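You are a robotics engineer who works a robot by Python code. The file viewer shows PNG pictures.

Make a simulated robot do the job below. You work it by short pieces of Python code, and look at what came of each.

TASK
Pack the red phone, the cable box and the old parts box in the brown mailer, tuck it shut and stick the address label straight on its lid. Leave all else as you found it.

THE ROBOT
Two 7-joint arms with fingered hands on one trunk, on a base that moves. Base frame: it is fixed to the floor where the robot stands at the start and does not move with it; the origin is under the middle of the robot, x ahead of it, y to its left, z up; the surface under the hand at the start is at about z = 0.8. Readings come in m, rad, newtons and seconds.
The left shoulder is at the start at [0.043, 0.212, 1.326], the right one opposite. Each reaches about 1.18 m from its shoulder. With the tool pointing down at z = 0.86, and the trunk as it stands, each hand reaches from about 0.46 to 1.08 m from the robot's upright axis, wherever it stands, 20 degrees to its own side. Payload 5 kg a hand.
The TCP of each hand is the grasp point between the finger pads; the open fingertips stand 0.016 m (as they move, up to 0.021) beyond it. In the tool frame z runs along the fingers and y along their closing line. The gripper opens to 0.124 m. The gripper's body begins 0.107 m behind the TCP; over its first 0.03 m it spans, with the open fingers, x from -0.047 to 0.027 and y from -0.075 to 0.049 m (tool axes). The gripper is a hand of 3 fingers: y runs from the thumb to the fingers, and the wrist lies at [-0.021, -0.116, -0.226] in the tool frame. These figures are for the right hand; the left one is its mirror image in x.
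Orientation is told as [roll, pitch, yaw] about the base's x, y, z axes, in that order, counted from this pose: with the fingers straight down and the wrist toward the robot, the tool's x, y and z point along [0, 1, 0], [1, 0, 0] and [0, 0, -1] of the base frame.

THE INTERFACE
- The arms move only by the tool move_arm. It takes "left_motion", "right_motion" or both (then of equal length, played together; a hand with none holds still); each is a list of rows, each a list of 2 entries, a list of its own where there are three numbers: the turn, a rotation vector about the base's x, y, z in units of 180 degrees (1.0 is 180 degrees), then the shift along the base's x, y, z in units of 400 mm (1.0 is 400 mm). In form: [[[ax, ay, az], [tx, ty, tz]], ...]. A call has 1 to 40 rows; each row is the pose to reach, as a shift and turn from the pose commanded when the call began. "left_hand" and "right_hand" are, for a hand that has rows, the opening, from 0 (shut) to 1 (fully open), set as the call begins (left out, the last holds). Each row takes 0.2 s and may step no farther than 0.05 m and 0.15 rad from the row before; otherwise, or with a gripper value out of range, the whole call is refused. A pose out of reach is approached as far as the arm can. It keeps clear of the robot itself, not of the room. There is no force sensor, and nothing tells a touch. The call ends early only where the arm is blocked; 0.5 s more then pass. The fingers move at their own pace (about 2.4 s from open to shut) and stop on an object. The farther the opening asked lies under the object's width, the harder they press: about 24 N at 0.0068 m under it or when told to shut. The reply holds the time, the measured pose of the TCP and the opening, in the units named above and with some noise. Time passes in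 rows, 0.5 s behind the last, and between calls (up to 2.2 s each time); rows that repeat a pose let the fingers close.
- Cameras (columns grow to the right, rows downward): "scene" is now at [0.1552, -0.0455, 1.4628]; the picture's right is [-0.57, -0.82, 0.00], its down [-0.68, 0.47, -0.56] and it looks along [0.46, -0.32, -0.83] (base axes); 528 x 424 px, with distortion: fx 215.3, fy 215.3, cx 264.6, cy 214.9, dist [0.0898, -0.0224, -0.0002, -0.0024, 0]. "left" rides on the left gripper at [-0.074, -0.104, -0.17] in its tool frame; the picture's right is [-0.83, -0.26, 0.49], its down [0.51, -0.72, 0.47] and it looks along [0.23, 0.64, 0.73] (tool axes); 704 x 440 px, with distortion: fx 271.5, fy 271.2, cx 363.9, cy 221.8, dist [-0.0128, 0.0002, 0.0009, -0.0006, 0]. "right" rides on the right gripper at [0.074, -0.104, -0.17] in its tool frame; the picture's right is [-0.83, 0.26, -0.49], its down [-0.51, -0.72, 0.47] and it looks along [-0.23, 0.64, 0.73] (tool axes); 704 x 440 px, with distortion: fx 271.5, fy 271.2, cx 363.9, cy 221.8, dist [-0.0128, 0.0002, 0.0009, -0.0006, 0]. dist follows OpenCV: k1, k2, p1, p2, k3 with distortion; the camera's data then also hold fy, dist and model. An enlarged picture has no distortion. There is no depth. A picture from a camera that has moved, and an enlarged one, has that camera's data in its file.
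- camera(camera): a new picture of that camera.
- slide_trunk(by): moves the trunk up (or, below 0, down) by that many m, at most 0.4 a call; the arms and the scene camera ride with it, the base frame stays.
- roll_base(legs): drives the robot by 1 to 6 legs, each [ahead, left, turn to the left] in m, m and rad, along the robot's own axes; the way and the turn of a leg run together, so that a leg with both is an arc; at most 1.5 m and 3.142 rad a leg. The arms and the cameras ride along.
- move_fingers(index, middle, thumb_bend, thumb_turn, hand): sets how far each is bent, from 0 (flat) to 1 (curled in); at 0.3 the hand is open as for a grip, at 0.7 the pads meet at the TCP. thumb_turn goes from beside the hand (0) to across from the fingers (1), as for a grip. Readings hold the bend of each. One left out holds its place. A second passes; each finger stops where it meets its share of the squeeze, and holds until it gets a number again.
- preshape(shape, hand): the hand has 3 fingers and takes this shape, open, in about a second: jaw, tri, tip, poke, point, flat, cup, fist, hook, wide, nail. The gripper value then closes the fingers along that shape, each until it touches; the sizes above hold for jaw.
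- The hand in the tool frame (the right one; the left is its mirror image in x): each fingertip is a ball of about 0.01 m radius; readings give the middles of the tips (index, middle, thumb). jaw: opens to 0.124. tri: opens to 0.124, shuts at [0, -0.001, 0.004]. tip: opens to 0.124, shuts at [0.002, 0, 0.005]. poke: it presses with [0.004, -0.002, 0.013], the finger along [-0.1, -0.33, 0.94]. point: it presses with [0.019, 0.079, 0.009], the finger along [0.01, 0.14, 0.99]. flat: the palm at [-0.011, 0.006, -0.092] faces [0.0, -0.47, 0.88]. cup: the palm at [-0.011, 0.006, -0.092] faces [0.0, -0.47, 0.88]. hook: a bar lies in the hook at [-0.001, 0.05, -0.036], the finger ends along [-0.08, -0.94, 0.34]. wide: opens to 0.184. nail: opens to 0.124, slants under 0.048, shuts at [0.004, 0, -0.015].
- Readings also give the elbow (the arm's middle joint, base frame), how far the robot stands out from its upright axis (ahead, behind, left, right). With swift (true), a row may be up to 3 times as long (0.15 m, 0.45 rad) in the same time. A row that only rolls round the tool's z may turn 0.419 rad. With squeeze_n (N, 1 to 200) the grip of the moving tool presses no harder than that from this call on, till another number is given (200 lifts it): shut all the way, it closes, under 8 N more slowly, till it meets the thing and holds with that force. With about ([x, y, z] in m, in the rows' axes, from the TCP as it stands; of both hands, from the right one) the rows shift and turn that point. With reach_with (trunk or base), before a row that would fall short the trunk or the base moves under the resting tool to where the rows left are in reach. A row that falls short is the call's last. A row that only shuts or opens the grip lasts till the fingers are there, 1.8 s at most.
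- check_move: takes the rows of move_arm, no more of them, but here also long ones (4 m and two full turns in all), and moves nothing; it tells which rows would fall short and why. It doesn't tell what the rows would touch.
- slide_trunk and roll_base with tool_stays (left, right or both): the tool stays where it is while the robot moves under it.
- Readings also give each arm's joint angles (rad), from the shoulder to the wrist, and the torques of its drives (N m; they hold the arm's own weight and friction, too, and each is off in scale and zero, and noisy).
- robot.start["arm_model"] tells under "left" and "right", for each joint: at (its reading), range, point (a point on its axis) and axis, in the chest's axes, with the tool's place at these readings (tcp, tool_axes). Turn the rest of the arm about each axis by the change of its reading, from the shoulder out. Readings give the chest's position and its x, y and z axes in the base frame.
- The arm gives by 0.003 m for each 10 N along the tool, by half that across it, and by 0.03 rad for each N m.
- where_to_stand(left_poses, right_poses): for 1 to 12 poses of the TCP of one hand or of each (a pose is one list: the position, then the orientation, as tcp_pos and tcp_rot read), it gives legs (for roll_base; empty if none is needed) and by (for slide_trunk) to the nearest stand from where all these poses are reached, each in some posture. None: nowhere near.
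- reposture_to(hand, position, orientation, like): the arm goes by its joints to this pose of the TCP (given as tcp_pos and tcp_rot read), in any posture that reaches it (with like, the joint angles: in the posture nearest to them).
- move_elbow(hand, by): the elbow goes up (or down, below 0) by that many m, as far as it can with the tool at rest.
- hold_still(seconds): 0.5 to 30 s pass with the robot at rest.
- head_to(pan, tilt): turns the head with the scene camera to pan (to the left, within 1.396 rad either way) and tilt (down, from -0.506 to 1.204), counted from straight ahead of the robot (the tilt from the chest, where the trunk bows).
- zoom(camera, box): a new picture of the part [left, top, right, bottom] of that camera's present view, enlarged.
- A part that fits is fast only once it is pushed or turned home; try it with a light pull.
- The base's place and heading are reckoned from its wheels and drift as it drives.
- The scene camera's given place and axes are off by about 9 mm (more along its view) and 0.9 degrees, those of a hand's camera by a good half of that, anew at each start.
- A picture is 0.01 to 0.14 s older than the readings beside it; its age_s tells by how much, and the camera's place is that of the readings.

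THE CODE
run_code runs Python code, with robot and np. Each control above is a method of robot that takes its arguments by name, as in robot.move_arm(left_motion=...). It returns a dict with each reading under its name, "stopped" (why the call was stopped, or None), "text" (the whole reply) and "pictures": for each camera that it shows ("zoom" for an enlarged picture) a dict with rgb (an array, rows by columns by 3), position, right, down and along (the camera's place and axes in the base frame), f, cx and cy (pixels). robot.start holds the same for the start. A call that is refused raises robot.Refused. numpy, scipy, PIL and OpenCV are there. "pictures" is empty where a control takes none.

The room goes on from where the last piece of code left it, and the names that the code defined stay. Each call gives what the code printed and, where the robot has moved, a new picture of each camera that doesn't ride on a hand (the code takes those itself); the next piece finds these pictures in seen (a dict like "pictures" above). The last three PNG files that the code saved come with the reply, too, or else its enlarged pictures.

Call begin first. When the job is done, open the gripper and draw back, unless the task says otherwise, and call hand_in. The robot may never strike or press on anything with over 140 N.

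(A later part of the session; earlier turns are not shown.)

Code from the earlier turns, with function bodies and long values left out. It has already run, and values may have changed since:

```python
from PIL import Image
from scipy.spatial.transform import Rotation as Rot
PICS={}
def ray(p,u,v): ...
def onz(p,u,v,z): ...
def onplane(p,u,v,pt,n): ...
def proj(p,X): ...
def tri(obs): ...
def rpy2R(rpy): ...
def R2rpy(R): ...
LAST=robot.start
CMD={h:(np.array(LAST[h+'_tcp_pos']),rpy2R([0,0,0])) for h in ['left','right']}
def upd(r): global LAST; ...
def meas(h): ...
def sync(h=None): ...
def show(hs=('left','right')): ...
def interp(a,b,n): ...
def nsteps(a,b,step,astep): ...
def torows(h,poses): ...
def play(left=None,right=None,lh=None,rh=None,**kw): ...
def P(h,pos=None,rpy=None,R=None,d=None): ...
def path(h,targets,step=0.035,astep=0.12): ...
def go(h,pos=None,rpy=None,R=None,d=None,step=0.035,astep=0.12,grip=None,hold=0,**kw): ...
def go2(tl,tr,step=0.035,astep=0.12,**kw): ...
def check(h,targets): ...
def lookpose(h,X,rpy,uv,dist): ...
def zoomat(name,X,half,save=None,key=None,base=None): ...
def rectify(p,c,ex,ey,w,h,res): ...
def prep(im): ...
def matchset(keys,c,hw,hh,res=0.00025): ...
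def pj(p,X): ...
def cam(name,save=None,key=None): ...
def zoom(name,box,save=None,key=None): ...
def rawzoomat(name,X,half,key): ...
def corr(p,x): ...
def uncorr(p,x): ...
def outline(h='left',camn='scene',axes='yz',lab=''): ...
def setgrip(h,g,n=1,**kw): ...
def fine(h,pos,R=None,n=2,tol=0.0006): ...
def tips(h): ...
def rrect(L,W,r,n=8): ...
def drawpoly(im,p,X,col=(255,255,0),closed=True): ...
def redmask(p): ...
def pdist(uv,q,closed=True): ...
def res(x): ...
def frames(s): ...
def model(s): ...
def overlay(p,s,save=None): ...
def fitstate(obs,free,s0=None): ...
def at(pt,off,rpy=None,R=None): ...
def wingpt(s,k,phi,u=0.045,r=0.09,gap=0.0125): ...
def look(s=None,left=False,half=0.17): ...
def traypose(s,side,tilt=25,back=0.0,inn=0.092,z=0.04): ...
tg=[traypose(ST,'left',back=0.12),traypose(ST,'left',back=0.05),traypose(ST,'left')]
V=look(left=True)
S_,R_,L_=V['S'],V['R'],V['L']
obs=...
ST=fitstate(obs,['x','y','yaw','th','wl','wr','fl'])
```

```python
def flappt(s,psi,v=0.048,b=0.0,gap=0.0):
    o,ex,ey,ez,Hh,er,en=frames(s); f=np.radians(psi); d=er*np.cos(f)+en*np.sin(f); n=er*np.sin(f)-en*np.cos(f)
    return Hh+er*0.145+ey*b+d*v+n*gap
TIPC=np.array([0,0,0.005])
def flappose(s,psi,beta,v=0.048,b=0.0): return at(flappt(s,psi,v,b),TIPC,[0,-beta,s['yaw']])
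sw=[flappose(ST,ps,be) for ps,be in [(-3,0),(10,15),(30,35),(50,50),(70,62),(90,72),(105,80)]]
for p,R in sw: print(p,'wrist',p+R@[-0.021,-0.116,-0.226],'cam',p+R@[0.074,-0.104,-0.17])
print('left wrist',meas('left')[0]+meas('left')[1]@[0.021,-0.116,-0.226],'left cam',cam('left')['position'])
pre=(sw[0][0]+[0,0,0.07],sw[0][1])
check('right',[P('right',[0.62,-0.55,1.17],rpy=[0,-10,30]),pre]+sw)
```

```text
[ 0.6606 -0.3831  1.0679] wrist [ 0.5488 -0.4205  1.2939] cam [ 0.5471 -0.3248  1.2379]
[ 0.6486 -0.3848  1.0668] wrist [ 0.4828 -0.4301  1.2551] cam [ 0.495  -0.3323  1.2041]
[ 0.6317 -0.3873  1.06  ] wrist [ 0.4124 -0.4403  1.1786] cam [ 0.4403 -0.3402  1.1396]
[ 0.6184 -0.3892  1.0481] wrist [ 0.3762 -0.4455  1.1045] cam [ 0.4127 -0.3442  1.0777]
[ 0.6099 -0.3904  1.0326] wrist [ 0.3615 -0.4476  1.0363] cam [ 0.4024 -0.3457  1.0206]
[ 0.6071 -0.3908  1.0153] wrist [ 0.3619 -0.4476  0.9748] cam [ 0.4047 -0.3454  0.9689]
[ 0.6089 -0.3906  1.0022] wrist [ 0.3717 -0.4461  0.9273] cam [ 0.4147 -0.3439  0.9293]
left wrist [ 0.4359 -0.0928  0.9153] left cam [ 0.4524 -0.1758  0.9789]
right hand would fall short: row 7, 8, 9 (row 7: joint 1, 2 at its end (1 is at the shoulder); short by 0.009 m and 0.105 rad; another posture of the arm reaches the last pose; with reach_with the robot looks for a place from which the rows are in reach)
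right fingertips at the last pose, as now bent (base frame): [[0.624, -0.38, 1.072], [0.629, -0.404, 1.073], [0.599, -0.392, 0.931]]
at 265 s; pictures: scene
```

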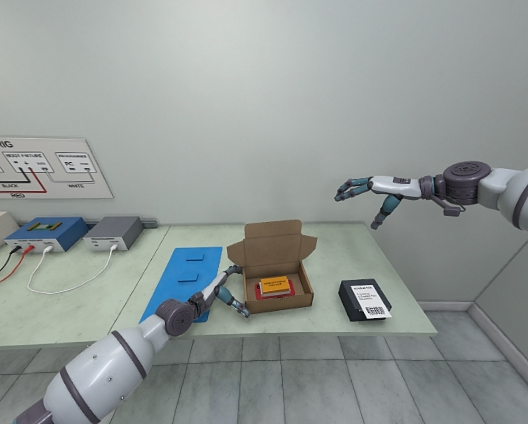

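```python
print(LAST['right_joint angles'],LAST['right_elbow'])
go('right',[0.60,-0.58,1.18],rpy=[0,-10,25])
print(LAST['right_joint angles'],LAST['right_elbow'])
r=upd(robot.move_elbow(hand='right',by=-0.4)); print(r['stopped'],LAST['right_joint angles'],LAST['right_elbow']); show()
check('right',[pre]+sw)
```

```text
[-1.131, 1.972, 1.265, 1.595, 2.766, -0.641, -1.344] [0.1605, -0.9837, 1.3383]
[-0.34, 2.218, 0.545, 2.049, 1.342, -0.438, 0.789] [0.1524, -0.9295, 1.5439]
None [-1.11, 1.979, 1.538, 2.049, 1.253, -0.902, 0.579] [0.1639, -0.9828, 1.3525]
left pos [ 0.5714 -0.2935  0.8362] rpy [-65.    0.3   6.2] err mm [-0.7  0.   0.6] deg [-0.   0.3  0.2] w 0.1507 bend [0.25, 0.25, 0.0, 1.0]
right pos [ 0.6016 -0.5809  1.1795] rpy [  0.1 -10.   25.3] err mm [ 1.6 -0.9 -0.5] deg [0.1 0.  0.3] w 0.1239 bend [0.3, 0.3, 0.3, 0.97]
right hand would fall short: row 6, 7, 8 (row 6: joint 1, 2 at its end (1 is at the shoulder); short by 0.008 m and 0.105 rad; another posture of the arm reaches the last pose; with reach_with the robot looks for a place from which the rows are in reach)
right fingertips at the last pose, as now bent (base frame): [[0.625, -0.38, 1.072], [0.629, -0.404, 1.073], [0.599, -0.392, 0.931]]
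at 269 s; pictures: scene
```

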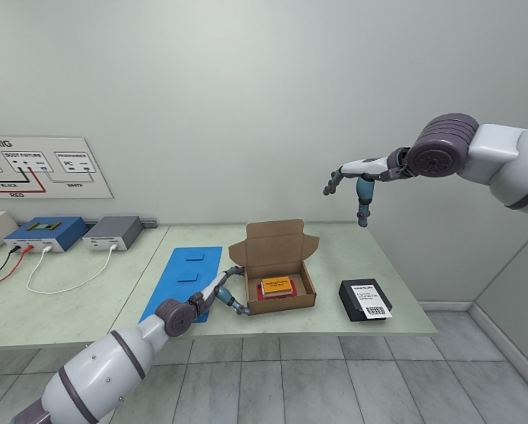

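```python
V=look(left=True); print(tips('left'))
for k,f in zip(V,['a.png','b.png','c.png']): Image.fromarray(V[k]['rgb']).save(f)
```

```text
[[ 0.6552 -0.2841  0.8454]
 [ 0.6537 -0.2746  0.8225]
 [ 0.4891 -0.2975  0.8391]]
at 269 s; pictures: a.png, b.png, c.png
```

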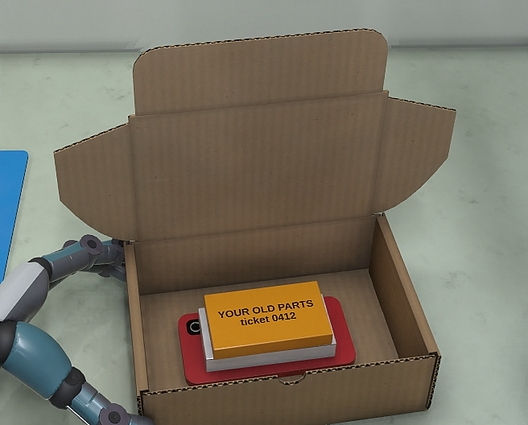

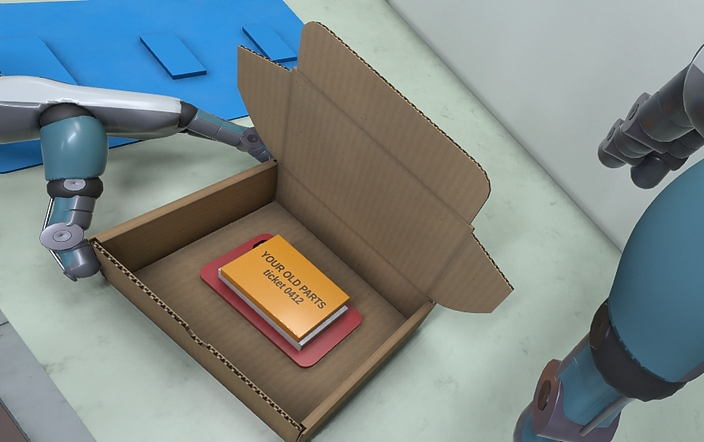

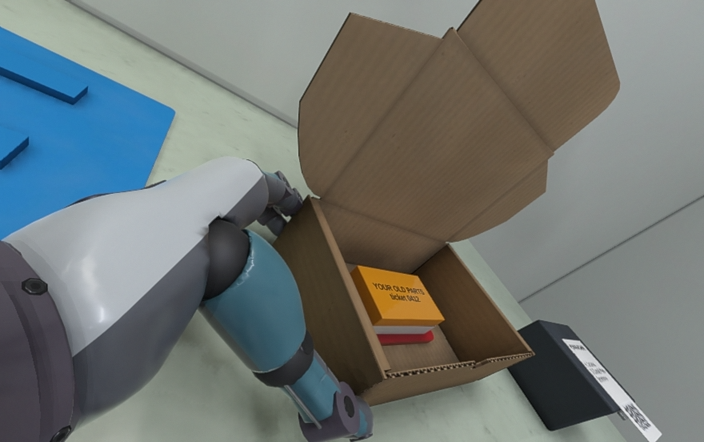

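```python
setgrip('left',1.0,n=4)
play(left=path('left',[traypose(ST,'left',back=0.12)],step=0.02))
go('left',[0.55,-0.15,1.0],rpy=[-30,0,-20])
upd(robot.preshape(shape='jaw',hand='left'))
V=look(left=True)
for k,f in zip(V,['a.png','b.png','c.png']): Image.fromarray(V[k]['rgb']).save(f)
```

```text
at 276 s; pictures: scene, a.png, b.png, c.png
```

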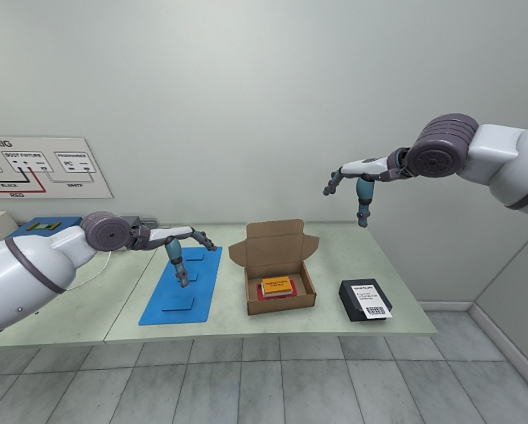

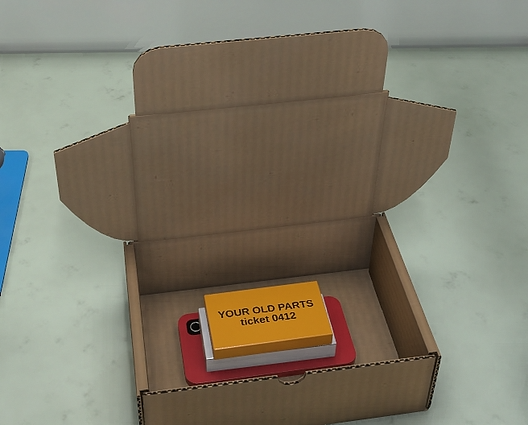

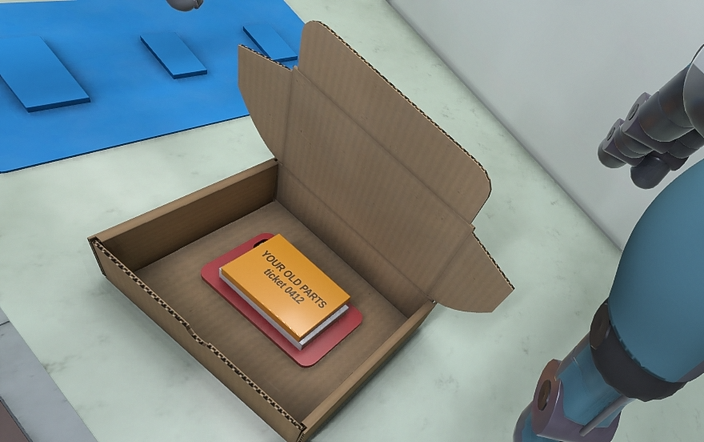

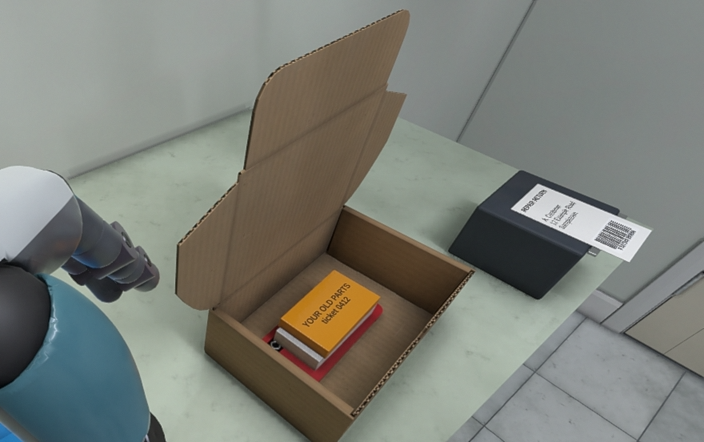

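```python
S_,R_,L_=V['S'],V['R'],V['L']
obs=[(S_,'top',0,138,392),(S_,'top',1,441,352),(S_,'top',3,124,243),(S_,'top',2,385,214),(S_,'lid',1,129,116),(S_,'lid',2,388,91),(S_,'wl',1,54,152),(S_,'wl',2,60,200),(S_,'wr',1,456,110),(S_,'wr',2,448,158),(S_,'fl',None,260,40),
(R_,'top',0,87,239),(R_,'top',3,275,159),(R_,'top',2,437,304),(R_,'lid',2,473,227),(R_,'lid',1,295,66),(R_,'wl',1,238,45),(R_,'wr',1,514,290),(R_,'wr',2,494,312),(R_,'fl',None,400,88),
(L_,'wl',1,178,246),(L_,'wl',2,176,292),(L_,'lid',1,240,173),(L_,'top',1,475,271),(L_,'top',0,355,419),(L_,'top',3,208,311),(L_,'wr',1,406,94)]
ST=fitstate(obs,['x','y','yaw','th','wl','wr','fl'])
def wallpose(s,side,ax=-0.02,depth=0.02,up=0.0):
    o,ex,ey,ez,Hh,er,en=frames(s); sg=1 if side=='left' else -1
    return at(o+ex*ax+sg*ey*0.1128+ez*(0.072-depth+up),TIPC+[-0.002*-sg,0,0],[0,0,s['yaw']-sg*90])
play(left=path('left',[P('left',d=[0,0,0.02]),wallpose(ST,'left',up=0.07)],step=0.025),lh=0.3)
upd(robot.hold_still(seconds=0.5))
play(left=path('left',[wallpose(ST,'left')],step=0.012)); fine('left',wallpose(ST,'left')[0]); show(['left'])
V=look(left=True)
```

```text
{'x': 0.5877, 'y': -0.401, 'yaw': 8.2819, 'th': 89.7631, 'wl': -0.0511, 'wr': -1.3641, 'fl': -1.7585} rms 1.87
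left pos [ 0.5496 -0.2924  0.857 ] rpy [  0.1  -0.3 -81.6] err mm [-0.   2.2  1.2] deg [-0.3 -0.1  0.1] w 0.0368 bend [0.58, 0.58, 0.58, 1.0]
at 281 s; pictures: scene, a.png, b.png, c.png
```

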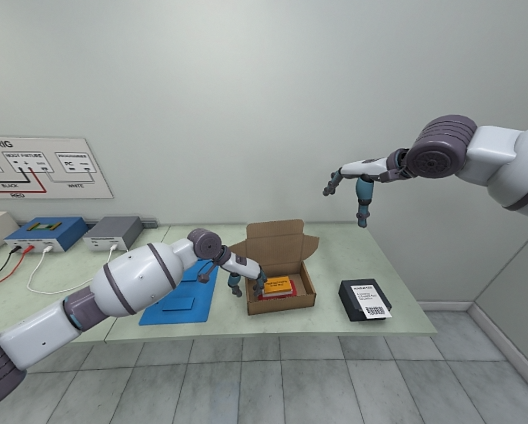

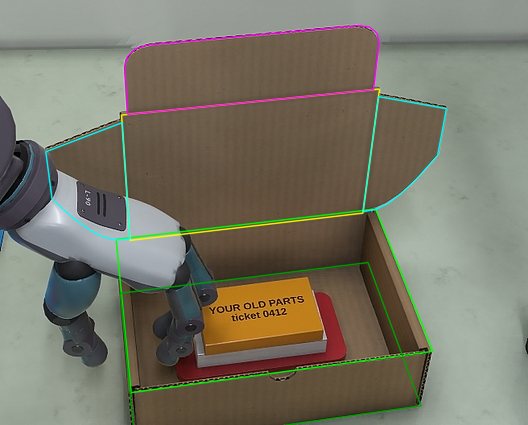

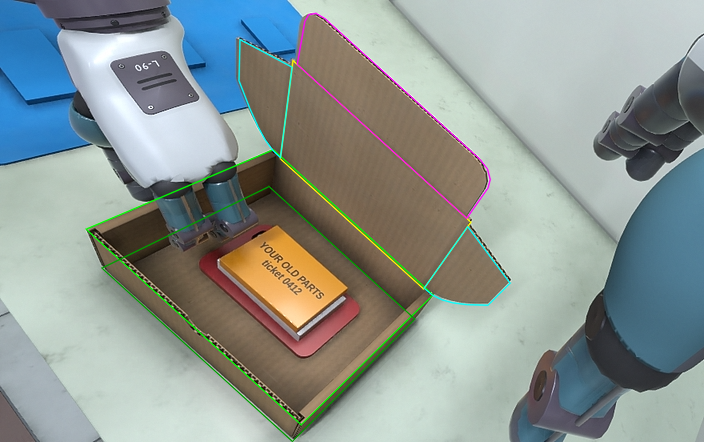

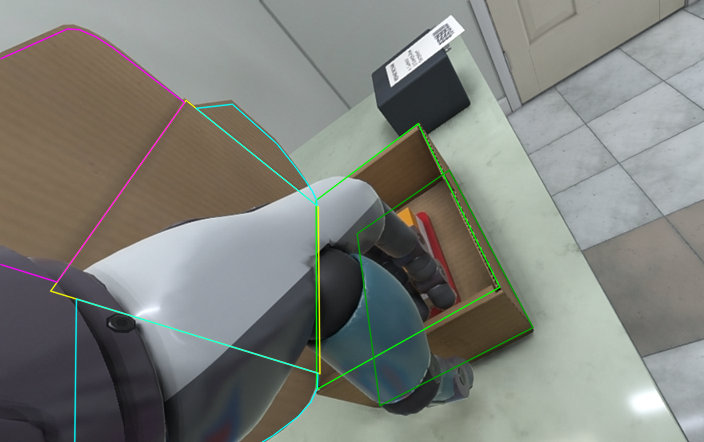

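```python
setgrip('left',0.0,n=4,squeeze_n=20); upd(robot.hold_still(seconds=0.6)); show(['left']); print(tips('left'))
ST2=dict(ST,x=0.593,y=-0.365,yaw=0.0)
play(left=path('left',[wallpose(ST2,'left')],step=0.005,astep=0.02)); upd(robot.hold_still(seconds=0.5)); show(['left'])
V=look(ST2,left=True)
```

```text
left pos [ 0.5496 -0.2926  0.8571] rpy [  0.   -0.4 -81.6] err mm [-0.   2.   1.3] deg [-0.4 -0.1  0.1] w 0.0039 bend [0.7, 0.7, 0.68, 1.0]
[[ 0.5425 -0.3031  0.8527]
 [ 0.5671 -0.2997  0.8532]
 [ 0.5476 -0.279   0.8544]]
left pos [ 0.5715 -0.2512  0.8593] rpy [ -0.2  -0.2 -89.9] err mm [0.5 1.  2.3] deg [-0.2  0.2  0.1] w 0.0037 bend [0.7, 0.7, 0.68, 1.0]
at 287 s; pictures: scene, a.png, b.png, c.png
```

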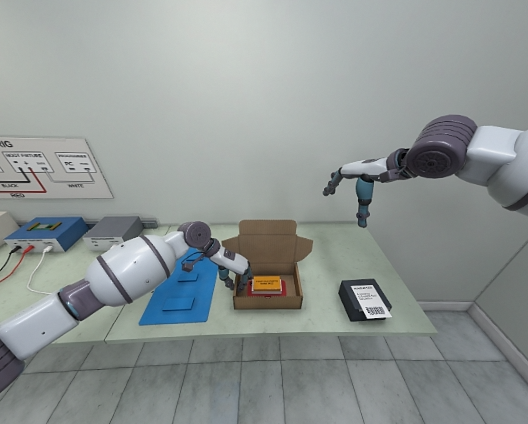

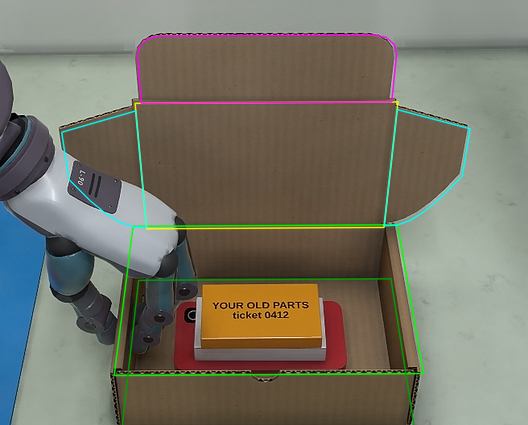

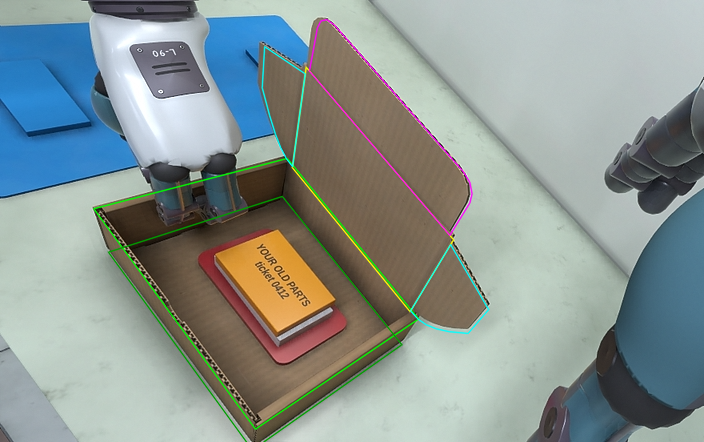

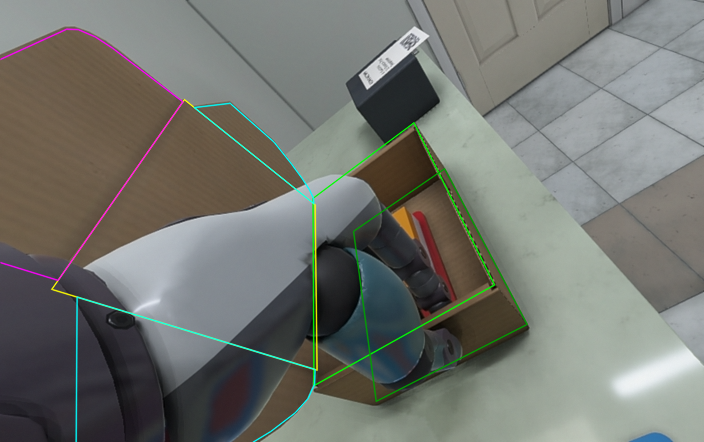

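```python
go('left',d=[0,0,-0.004],hold=1); ST=dict(ST2,y=-0.3635)
go('right',[0.55,-0.78,1.2],rpy=[0,0,0])
r=upd(robot.reposture_to(hand='right',position=[0.55,-0.76,1.18],orientation=[0,0,0],like=[1.1,1.0,-0.7,1.9,0.9,-1.3,0.6])); sync('right'); CMD['right']=(CMD['right'][0],rpy2R([0,0,0]))
print(r['stopped'],LAST['right_joint angles'],LAST['right_elbow']); show()
sw=[flappose(ST,ps,be,b=-0.015) for ps,be in [(-2,0),(10,15),(30,35),(50,50),(70,62),(90,72),(105,80)]]
pre=(sw[0][0]+[0,0,0.07],sw[0][1])
check('right',[P('right',[0.62,-0.55,1.17],rpy=[0,0,0]),pre]+sw)
```

```text
None [1.157, 1.23, -0.517, 2.035, 1.134, -1.463, 0.606] [0.0946, -1.0029, 1.2279]
left pos [ 0.571  -0.2511  0.8544] rpy [ -0.2  -0.1 -89.8] err mm [0.  1.1 1.4] deg [-0.1  0.2  0.2] w 0.0027 bend [0.7, 0.7, 0.68, 1.0]
right pos [ 0.5503 -0.7608  1.1792] rpy [-0.3  0.1  0. ] err mm [0. 0. 0.] deg [-0.3  0.1  0. ] w 0.1239 bend [0.3, 0.3, 0.3, 0.97]
every row is in reach
right fingertips at the last pose, as now bent (base frame): [[0.631, -0.369, 1.073], [0.632, -0.394, 1.074], [0.604, -0.378, 0.933]]
at 296 s; pictures: scene
```

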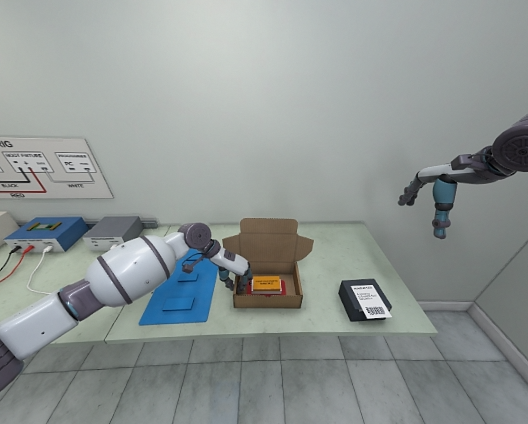

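```python
play(right=path('right',[P('right',[0.62,-0.55,1.17],rpy=[0,0,0]),pre]),rh=0.28)
play(right=path('right',[sw[0]],step=0.012)); fine('right',sw[0][0]); show()
zoomat('right',flappt(ST,0,b=-0.015),0.07,'c.png')
setgrip('right',0.0,n=4,squeeze_n=16); upd(robot.hold_still(seconds=0.5)); show(); print(tips('right'))
overlay(zoomat('scene',[0.62,-0.365,1.0],0.15),ST,'a.png'); overlay(cam('left'),ST,'b.png')
```

```text
left pos [ 0.5704 -0.2515  0.8542] rpy [ -0.1  -0.1 -89.7] err mm [-0.6  0.7  1.2] deg [-0.1  0.1  0.3] w 0.0026 bend [0.7, 0.7, 0.68, 1.0]
right pos [ 0.6683 -0.3782  1.0678] rpy [ 0.1  0.  -0.1] err mm [-0.9  1.4 -0.2] deg [ 0.1 -0.  -0.1] w 0.0358 bend [0.59, 0.58, 0.59, 1.0]
left pos [ 0.5704 -0.2514  0.8543] rpy [  0.   -0.1 -89.8] err mm [-0.6  0.8  1.3] deg [-0.1 -0.   0.2] w 0.0027 bend [0.7, 0.7, 0.68, 1.0]
right pos [ 0.6687 -0.3785  1.0678] rpy [ 0.1  0.  -0.1] err mm [-0.5  1.1 -0.2] deg [ 0.1 -0.  -0.1] w 0.0 bend [0.71, 0.71, 0.68, 1.0]
[[ 0.6737 -0.3696  1.0628]
 [ 0.6748 -0.3946  1.0629]
 [ 0.6559 -0.3783  1.0647]]
at 305 s; pictures: scene, c.png, a.png, b.png
```

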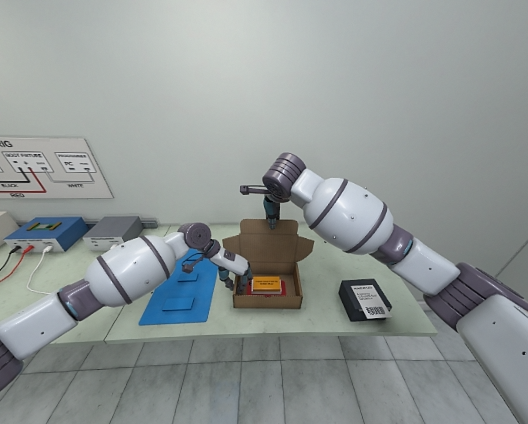

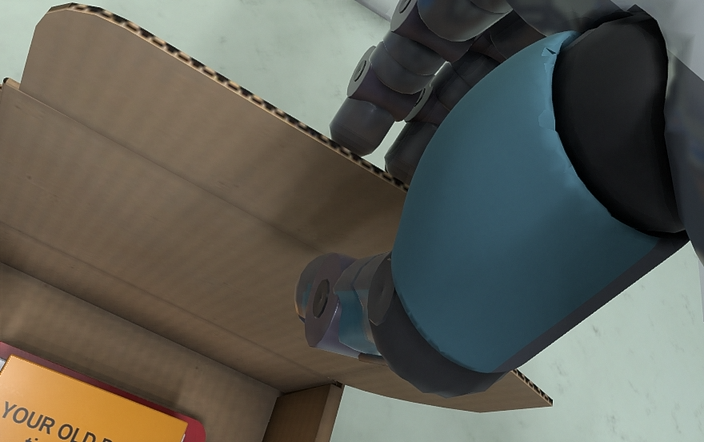

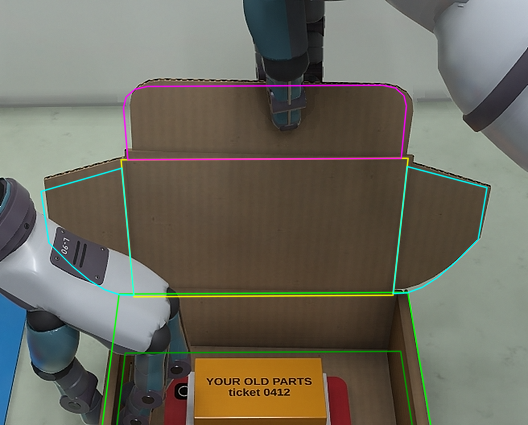

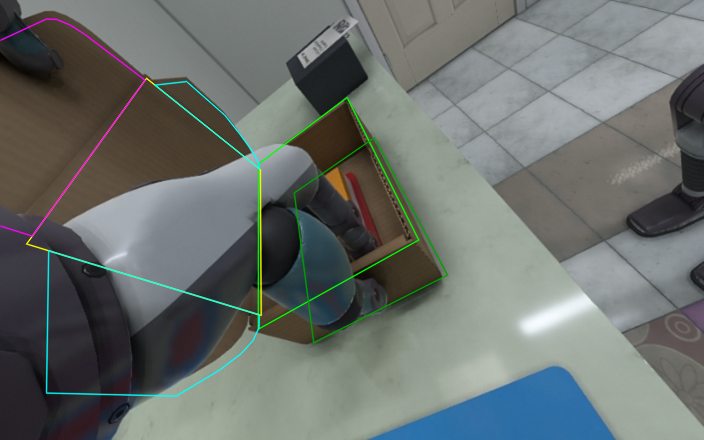

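```python
S_=zoomat('scene',[0.58,-0.365,0.9],0.17); overlay(S_,ST,'a.png')
R_=cam('right'); overlay(R_,ST,'b.png')
```

```text
at 305 s; pictures: a.png, b.png
```

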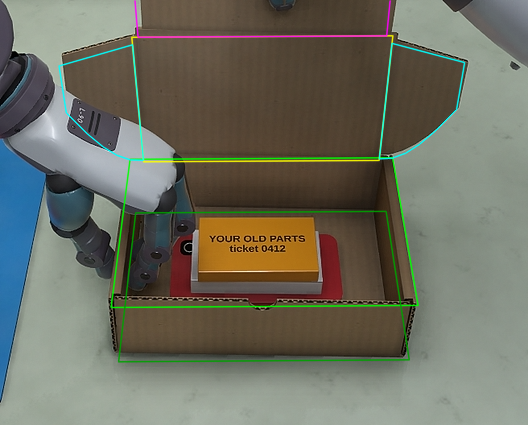

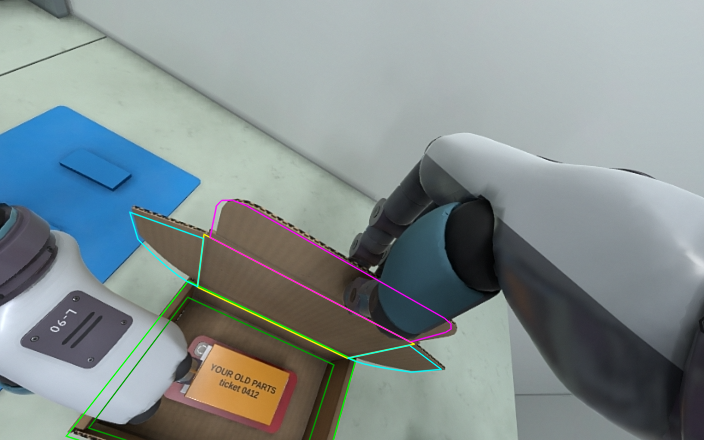

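```python
print(LAST['robot x, y, heading'],LAST['chest position'],S_['position'])
z=zoomat('scene',[0.503,-0.69,0.875],0.10); PICS['tmp']=z
_=matchset(['CSl3','tmp'],[0.503,-0.695,0.875],0.031,0.051)
def frames(s):
    Rz=Rot.from_euler('xyz',[s.get('rx',0),s.get('ry',0),s['yaw']],degrees=True).as_matrix(); o=np.array([s['x'],s['y'],0.8+s.get('z',0)]); ex,ey,ez=Rz.T
    Hh=o+ex*0.0738+ez*0.070; t=np.radians(s['th'])
    er=-ex*np.cos(t)+ez*np.sin(t); en=-ex*np.sin(t)-ez*np.cos(t)
    return o,ex,ey,ez,Hh,er,en
obs=[(S_,'top',0,108,298),(S_,'top',1,416,301),(S_,'bot',0,114,353),(S_,'bot',1,408,355),(S_,'top',2,394,156),(S_,'lid',1,135,29),(S_,'lid',2,396,34),(S_,'wl',1,62,54),(S_,'wr',1,467,61),(R_,'wl',1,133,206),(R_,'wr',1,444,371),(R_,'lid',1,209,232),(R_,'top',0,73,435)]
_=fitstate(obs,['x','y','z','yaw','rx','ry','th'],dict(ST,z=0,rx=0,ry=0))
```

```text
[-0.1001, -0.3436, -0.004] [-0.0736, -0.3456, 1.3302] [ 0.0765 -0.35    1.511 ]
CSl3 1.0 1.0 [0 0]
tmp 0.99 0.995 [0 0]
{'x': 0.5963, 'y': -0.3624, 'yaw': -0.4017, 'th': 89.3029, 'wl': -0.0511, 'wr': -1.3641, 'fl': -1.7585, 'z': 0.0041, 'rx': 1.1341, 'ry': -0.4825} rms 1.76
at 305 s; pictures: 508_zoom.png
```

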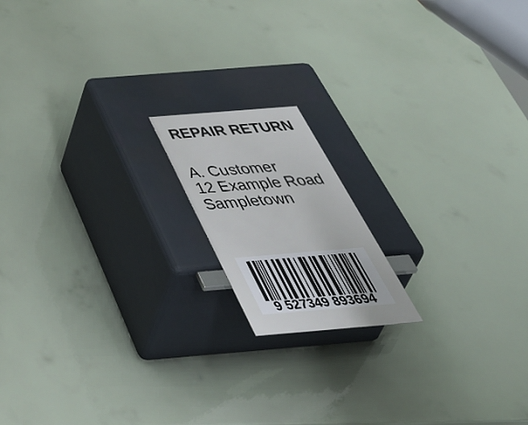

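```python
go2(P('left',d=[-0.001,0,-0.0065]),P('right',d=[0,0,-0.003]),step=0.002)
upd(robot.hold_still(seconds=0.5)); show()
ST=dict(ST,x=0.595,y=-0.3635,yaw=-0.2,th=90,wl=0,wr=-1)
overlay(zoomat('scene',[0.58,-0.365,0.9],0.17),ST,'a.png')
V0=0.045
sw=[flappose(ST,ps,be,v=V0,b=-0.015) for ps,be in [(0,4),(10,15),(20,25),(30,35),(40,43),(50,50)]]
play(right=path('right',sw,step=0.004,astep=0.05)); upd(robot.hold_still(seconds=0.5)); show(); print(tips('right'))
s1=dict(ST,fl=50); overlay(zoomat('scene',[0.6,-0.365,0.95],0.17),s1,'b.png'); overlay(cam('right'),s1,'c.png')
```

```text
left pos [ 0.5694 -0.252   0.8479] rpy [  0.1  -0.2 -89.9] err mm [-0.6  0.2  1.4] deg [-0.2 -0.1  0.1] w 0.0028 bend [0.7, 0.7, 0.68, 1.0]
right pos [ 0.6683 -0.3782  1.0649] rpy [ 0.1  0.  -0.1] err mm [-0.9  1.4 -0.1] deg [ 0.1 -0.  -0.1] w 0.0 bend [0.71, 0.71, 0.68, 1.0]
left pos [ 0.5686 -0.2524  0.8481] rpy [  0.1  -0.2 -90. ] err mm [-1.4 -0.2  1.6] deg [-0.2 -0.1 -0. ] w 0.0038 bend [0.7, 0.7, 0.67, 1.0]
right pos [ 0.627  -0.3748  1.0566] rpy [ -0.2 -50.4  -0.1] err mm [-3.4  3.8  9.5] deg [-0.1 -0.4  0. ] w 0.001 bend [0.7, 0.7, 0.68, 1.0]
[[ 0.6369 -0.3677  1.061 ]
 [ 0.637  -0.3913  1.0589]
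 [ 0.6224 -0.3738  1.0487]]
at 312 s; pictures: scene, a.png, b.png, c.png
```

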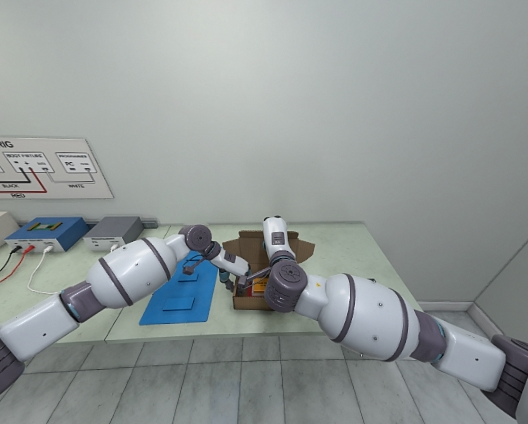

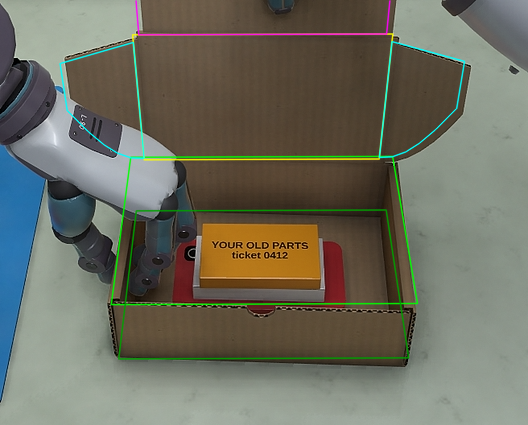

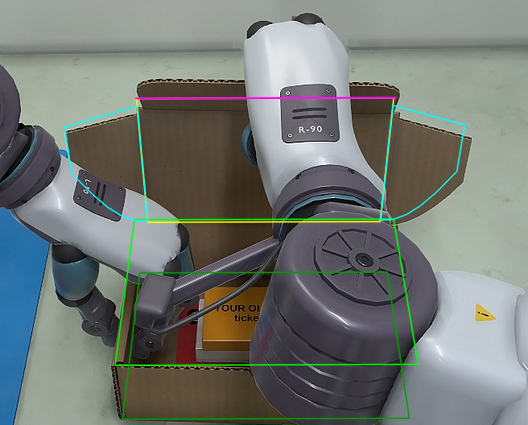

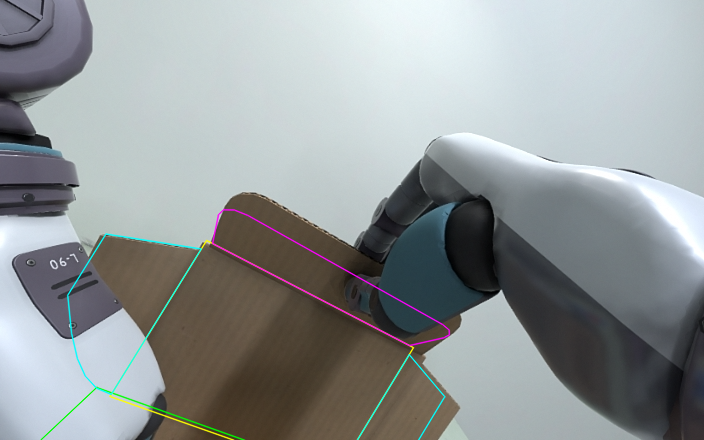

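```python
S_=zoomat('scene',[0.6,-0.365,0.95],0.17,'a.png'); R_=zoom('right',[60,140,500,440],'b.png'); L_=cam('left','c.png')
print(LAST['right_joint torques'],LAST['right_joint angles'],LAST['right_elbow'])
```

```text
[21.8, 12.98, 10.52, 6.95, 1.03, -1.37, -0.52] [1.093, 0.623, -1.189, 2.122, -0.506, -1.326, 1.353] [0.2386, -0.8093, 1.0418]
at 312 s; pictures: a.png, b.png, c.png
```

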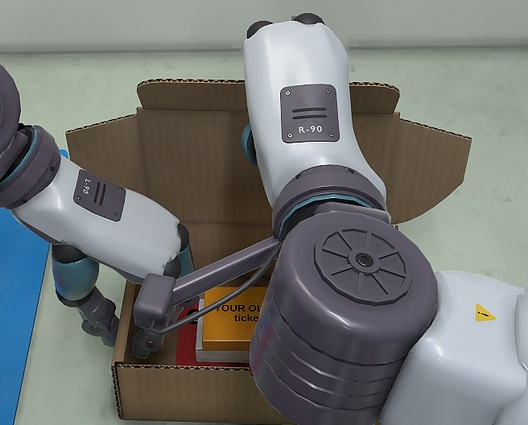

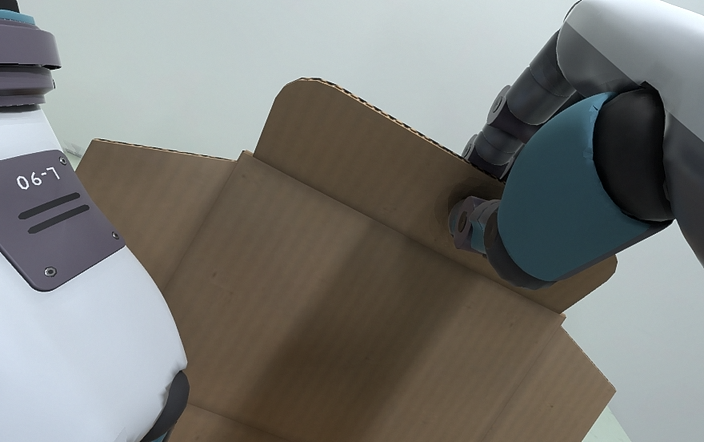

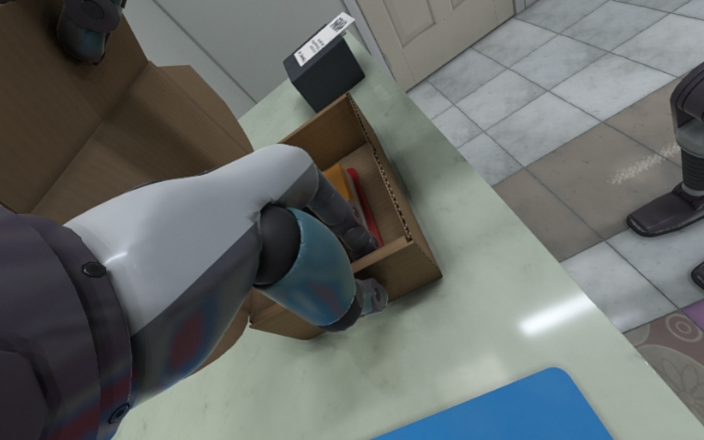

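```python
obs=[(S_,'top',0,112,364),(S_,'bot',0,118,418),(S_,'lid',1,136,108),(S_,'lid',2,399,113),(S_,'wl',1,66,131),(S_,'wr',1,472,138),(S_,'wr',2,463,180),(S_,'fl',None,200,82),(S_,'fl',None,370,85),
(R_,'lid',1,245,151),(R_,'lid',2,566,317),(R_,'wl',1,94,139),(R_,'wr',1,616,390),(R_,'fl',None,400,121),(L_,'top',1,349,94),(L_,'top',0,414,240),(L_,'wr',1,190,65),(L_,'lid',2,149,61)]
s1=fitstate(obs,['x','y','z','yaw','th','fl','wl','wr'],dict(ST,z=0,fl=30))
overlay(S_,s1,'a.png');overlay(R_,s1,'b.png');overlay(L_,s1,'c.png')
o,ex,ey,ez,Hh,er,en=frames(s1); f=np.radians(s1['fl']); d=er*np.cos(f)+en*np.sin(f); n=er*np.sin(f)-en*np.cos(f)
print([(np.dot(t-Hh-er*0.145,d).round(4),np.dot(t-Hh-er*0.145,n).round(4)) for t in tips('right')])
```

```text
{'x': 0.5896, 'y': -0.3635, 'yaw': -2.2639, 'th': 85.2415, 'wl': -0.1057, 'wr': -2.4506, 'fl': 26.4879, 'z': 0.0024} rms 1.7
[(np.float64(0.0451), np.float64(0.0106)), (np.float64(0.0428), np.float64(0.0104)), (np.float64(0.042), np.float64(-0.0079))]
at 312 s; pictures: a.png, b.png, c.png
```

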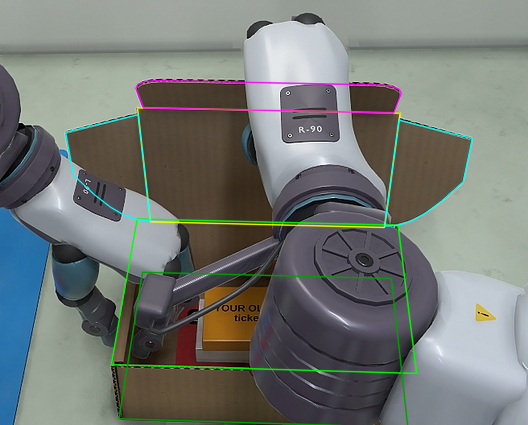

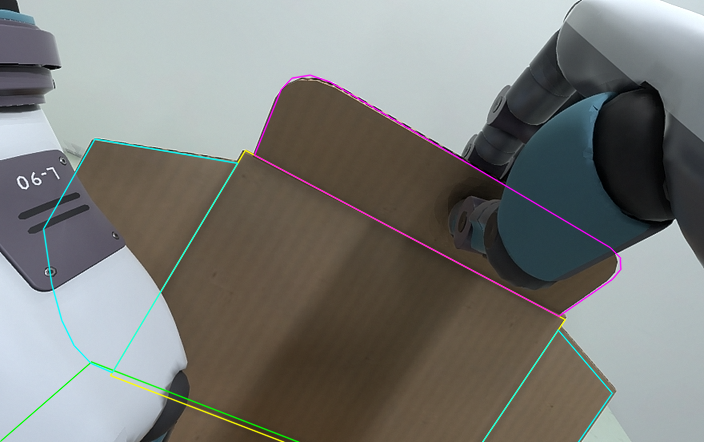

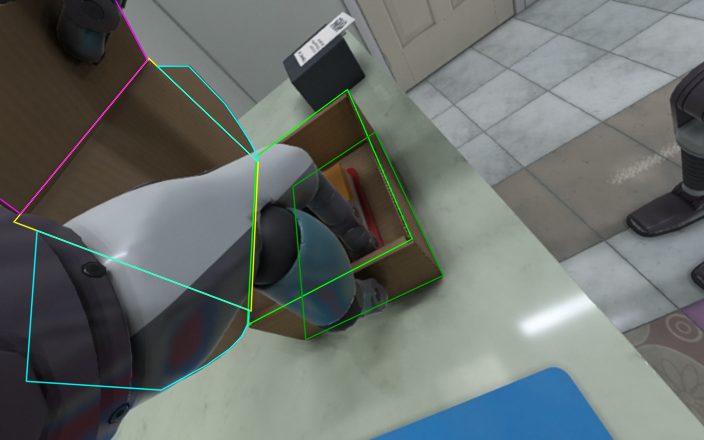

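```python
ST=dict(ST,x=0.591,yaw=-1.5)
def fpose(ps,be): 
    return at(flappt(ST,ps,0.044,-0.015),TIPC,[0,-be,0])
for ps,be in [(55,56),(62,62),(70,67)]:
    play(right=path('right',[fpose(ps,be)],step=0.003,astep=0.04)); upd(robot.hold_still(seconds=0.5)); show(); print(LAST['right_joint torques'])
s1=dict(ST,fl=60); S_=zoomat('scene',[0.6,-0.365,0.95],0.17); R_=cam('right'); L_=cam('left')
overlay(S_,s1,'a.png');overlay(R_,s1,'b.png');overlay(L_,s1,'c.png')
```

```text
left pos [ 0.5678 -0.2533  0.8489] rpy [  0.1  -0.2 -90. ] err mm [-2.2 -1.1  2.4] deg [-0.2 -0.1 -0. ] w 0.0038 bend [0.7, 0.7, 0.67, 1.0]
right pos [ 0.6196 -0.3766  1.0519] rpy [  0.4 -56.6  -0.3] err mm [-4.6  2.9  8.9] deg [ 0.2 -0.6  0. ] w 0.0012 bend [0.7, 0.7, 0.68, 1.0]
[21.89, 13.85, 10.86, 7.38, 0.89, -0.99, -0.61]
left pos [ 0.5681 -0.2532  0.8493] rpy [  0.1  -0.2 -90. ] err mm [-1.9 -1.   2.8] deg [-0.2 -0.1 -0. ] w 0.0038 bend [0.7, 0.7, 0.68, 1.0]
right pos [ 0.6186 -0.3765  1.0442] rpy [  0.5 -62.2  -0.1] err mm [-2.5  2.9  6.2] deg [ 0.2 -0.2  0.3] w 0.0012 bend [0.7, 0.7, 0.68, 1.0]
[22.68, 11.47, 12.84, 10.06, -0.01, -1.03, -0.5]
left pos [ 0.5701 -0.2513  0.8477] rpy [  0.1  -0.1 -90. ] err mm [0.1 0.9 1.2] deg [-0.1 -0.1 -0. ] w 0.0038 bend [0.7, 0.7, 0.68, 1.0]
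right pos [ 0.6154 -0.3761  1.0384] rpy [  0.5 -67.1  -0.1] err mm [-3.   3.2  6.4] deg [ 0.2 -0.1  0.3] w 0.0011 bend [0.7, 0.7, 0.68, 1.0]
[23.56, 11.25, 13.0, 11.18, 0.02, -0.63, -0.42]
at 316 s; pictures: scene, a.png, b.png, c.png
```

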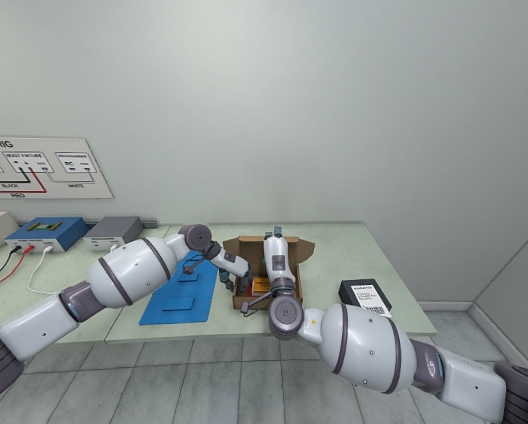

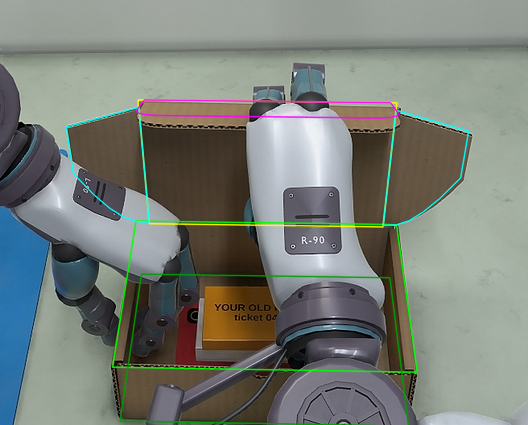

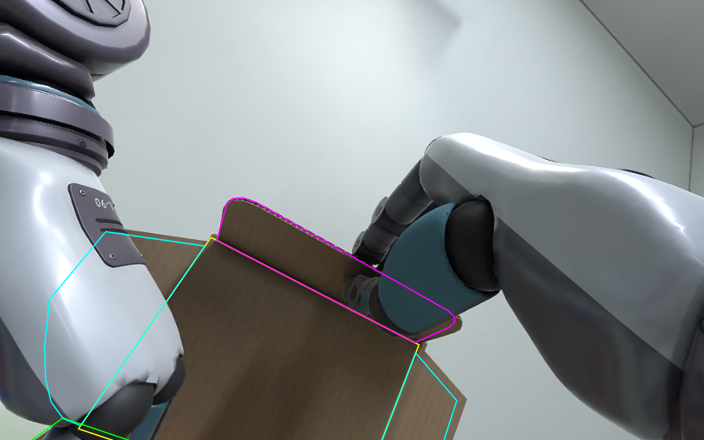

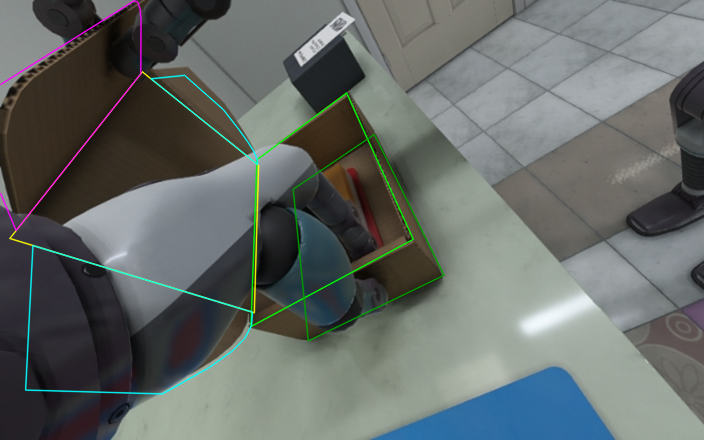

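```python
check('right',[fpose(90,76),fpose(120,86)])
for ps,be in [(85,74),(100,80),(118,85)]:
    play(right=path('right',[fpose(ps,be)],step=0.003,astep=0.04)); upd(robot.hold_still(seconds=0.5)); show(); print(LAST['right_joint torques'])
s1=dict(ST,fl=110); S_=zoomat('scene',[0.6,-0.365,0.95],0.17); R_=cam('right'); L_=cam('left')
overlay(S_,s1,'a.png');overlay(R_,s1,'b.png');overlay(L_,s1,'c.png')
```

```text
every row is in reach
right fingertips at the last pose, as now bent (base frame): [[0.627, -0.371, 1.002], [0.627, -0.395, 1.002], [0.622, -0.378, 0.984]]
left pos [ 0.57   -0.2513  0.8475] rpy [  0.1  -0.1 -90. ] err mm [0.  0.9 1. ] deg [-0.1 -0.1 -0. ] w 0.0038 bend [0.7, 0.7, 0.68, 1.0]
right pos [ 0.6125 -0.3765  1.0254] rpy [ -0.1 -74.3   0.1] err mm [-3.3  2.8  5.2] deg [-0.  -0.3  0. ] w 0.0013 bend [0.7, 0.7, 0.68, 1.0]
[23.03, 11.22, 12.19, 13.41, 0.19, -0.64, -0.42]
left pos [ 0.57   -0.2514  0.8477] rpy [  0.1  -0.2 -90. ] err mm [0.  0.8 1.2] deg [-0.2 -0.1 -0. ] w 0.0038 bend [0.7, 0.7, 0.68, 1.0]
right pos [ 0.6134 -0.377   1.0127] rpy [ -1.7 -80.5   1.8] err mm [-2.7  2.3  4.5] deg [-0.3 -0.5  0.1] w 0.0009 bend [0.7, 0.7, 0.68, 1.0]
[23.02, 12.53, 13.71, 12.21, 0.36, -0.76, -0.45]
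left pos [ 0.5682 -0.2524  0.8492] rpy [  0.1  -0.2 -90. ] err mm [-1.8 -0.2  2.7] deg [-0.2 -0.1 -0. ] w 0.0038 bend [0.7, 0.7, 0.68, 1.0]
right pos [ 0.6178 -0.3757  1.0023] rpy [ -3.6 -86.    3.8] err mm [-2.8  3.7  7.5] deg [-0.2 -1.   0.2] w 0.0005 bend [0.7, 0.7, 0.68, 1.0]
[19.41, 13.22, 9.68, 9.02, 3.02, -0.09, -0.29]
at 322 s; pictures: scene, a.png, b.png, c.png
```

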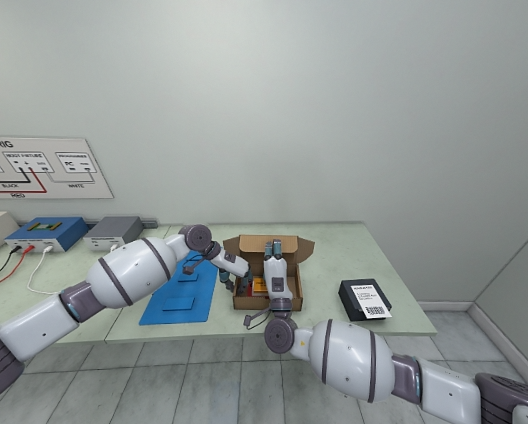

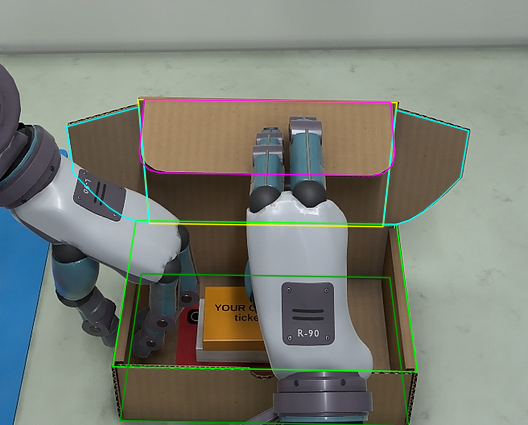

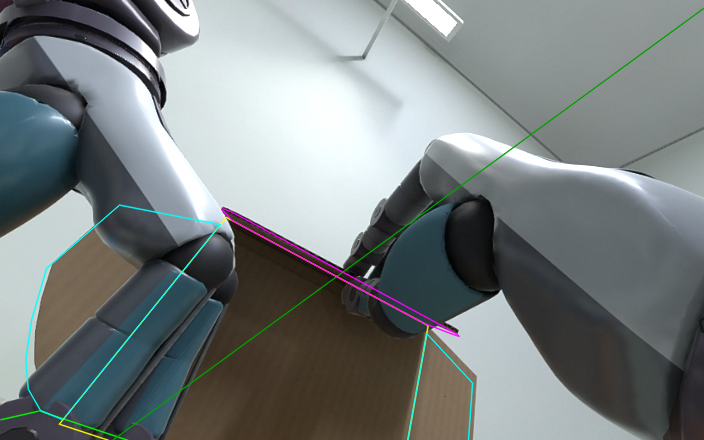

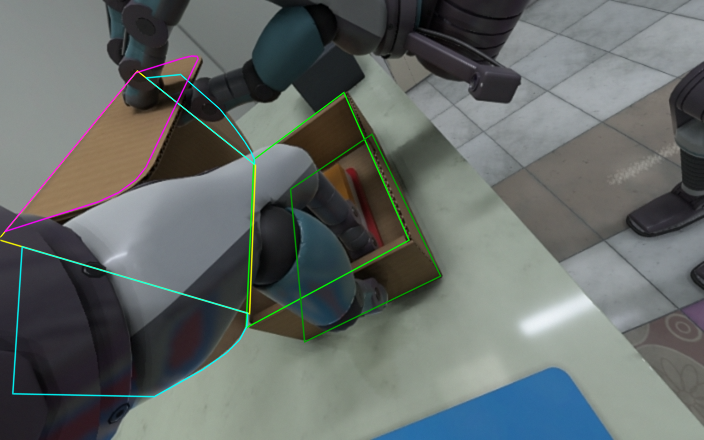

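```python
upd(robot.hold_still(seconds=2))
setgrip('right',0.15,n=2); setgrip('right',0.35,n=2); setgrip('right',0.6,n=2); setgrip('right',0.8,n=2); show(['right'])
go('right',d=[-0.06,0,0.01],step=0.012,hold=2)
S_=zoomat('scene',[0.6,-0.365,0.95],0.17,'a.png'); R_=cam('right','b.png'); L_=cam('left','c.png')
```

```text
right pos [ 0.6196 -0.3779  0.9958] rpy [ -0.6 -84.8   0.7] err mm [-1.   1.5  1. ] deg [-0.1  0.2  0.1] w 0.0988 bend [0.38, 0.38, 0.39, 0.99]
at 332 s; pictures: scene, a.png, b.png, c.png
```

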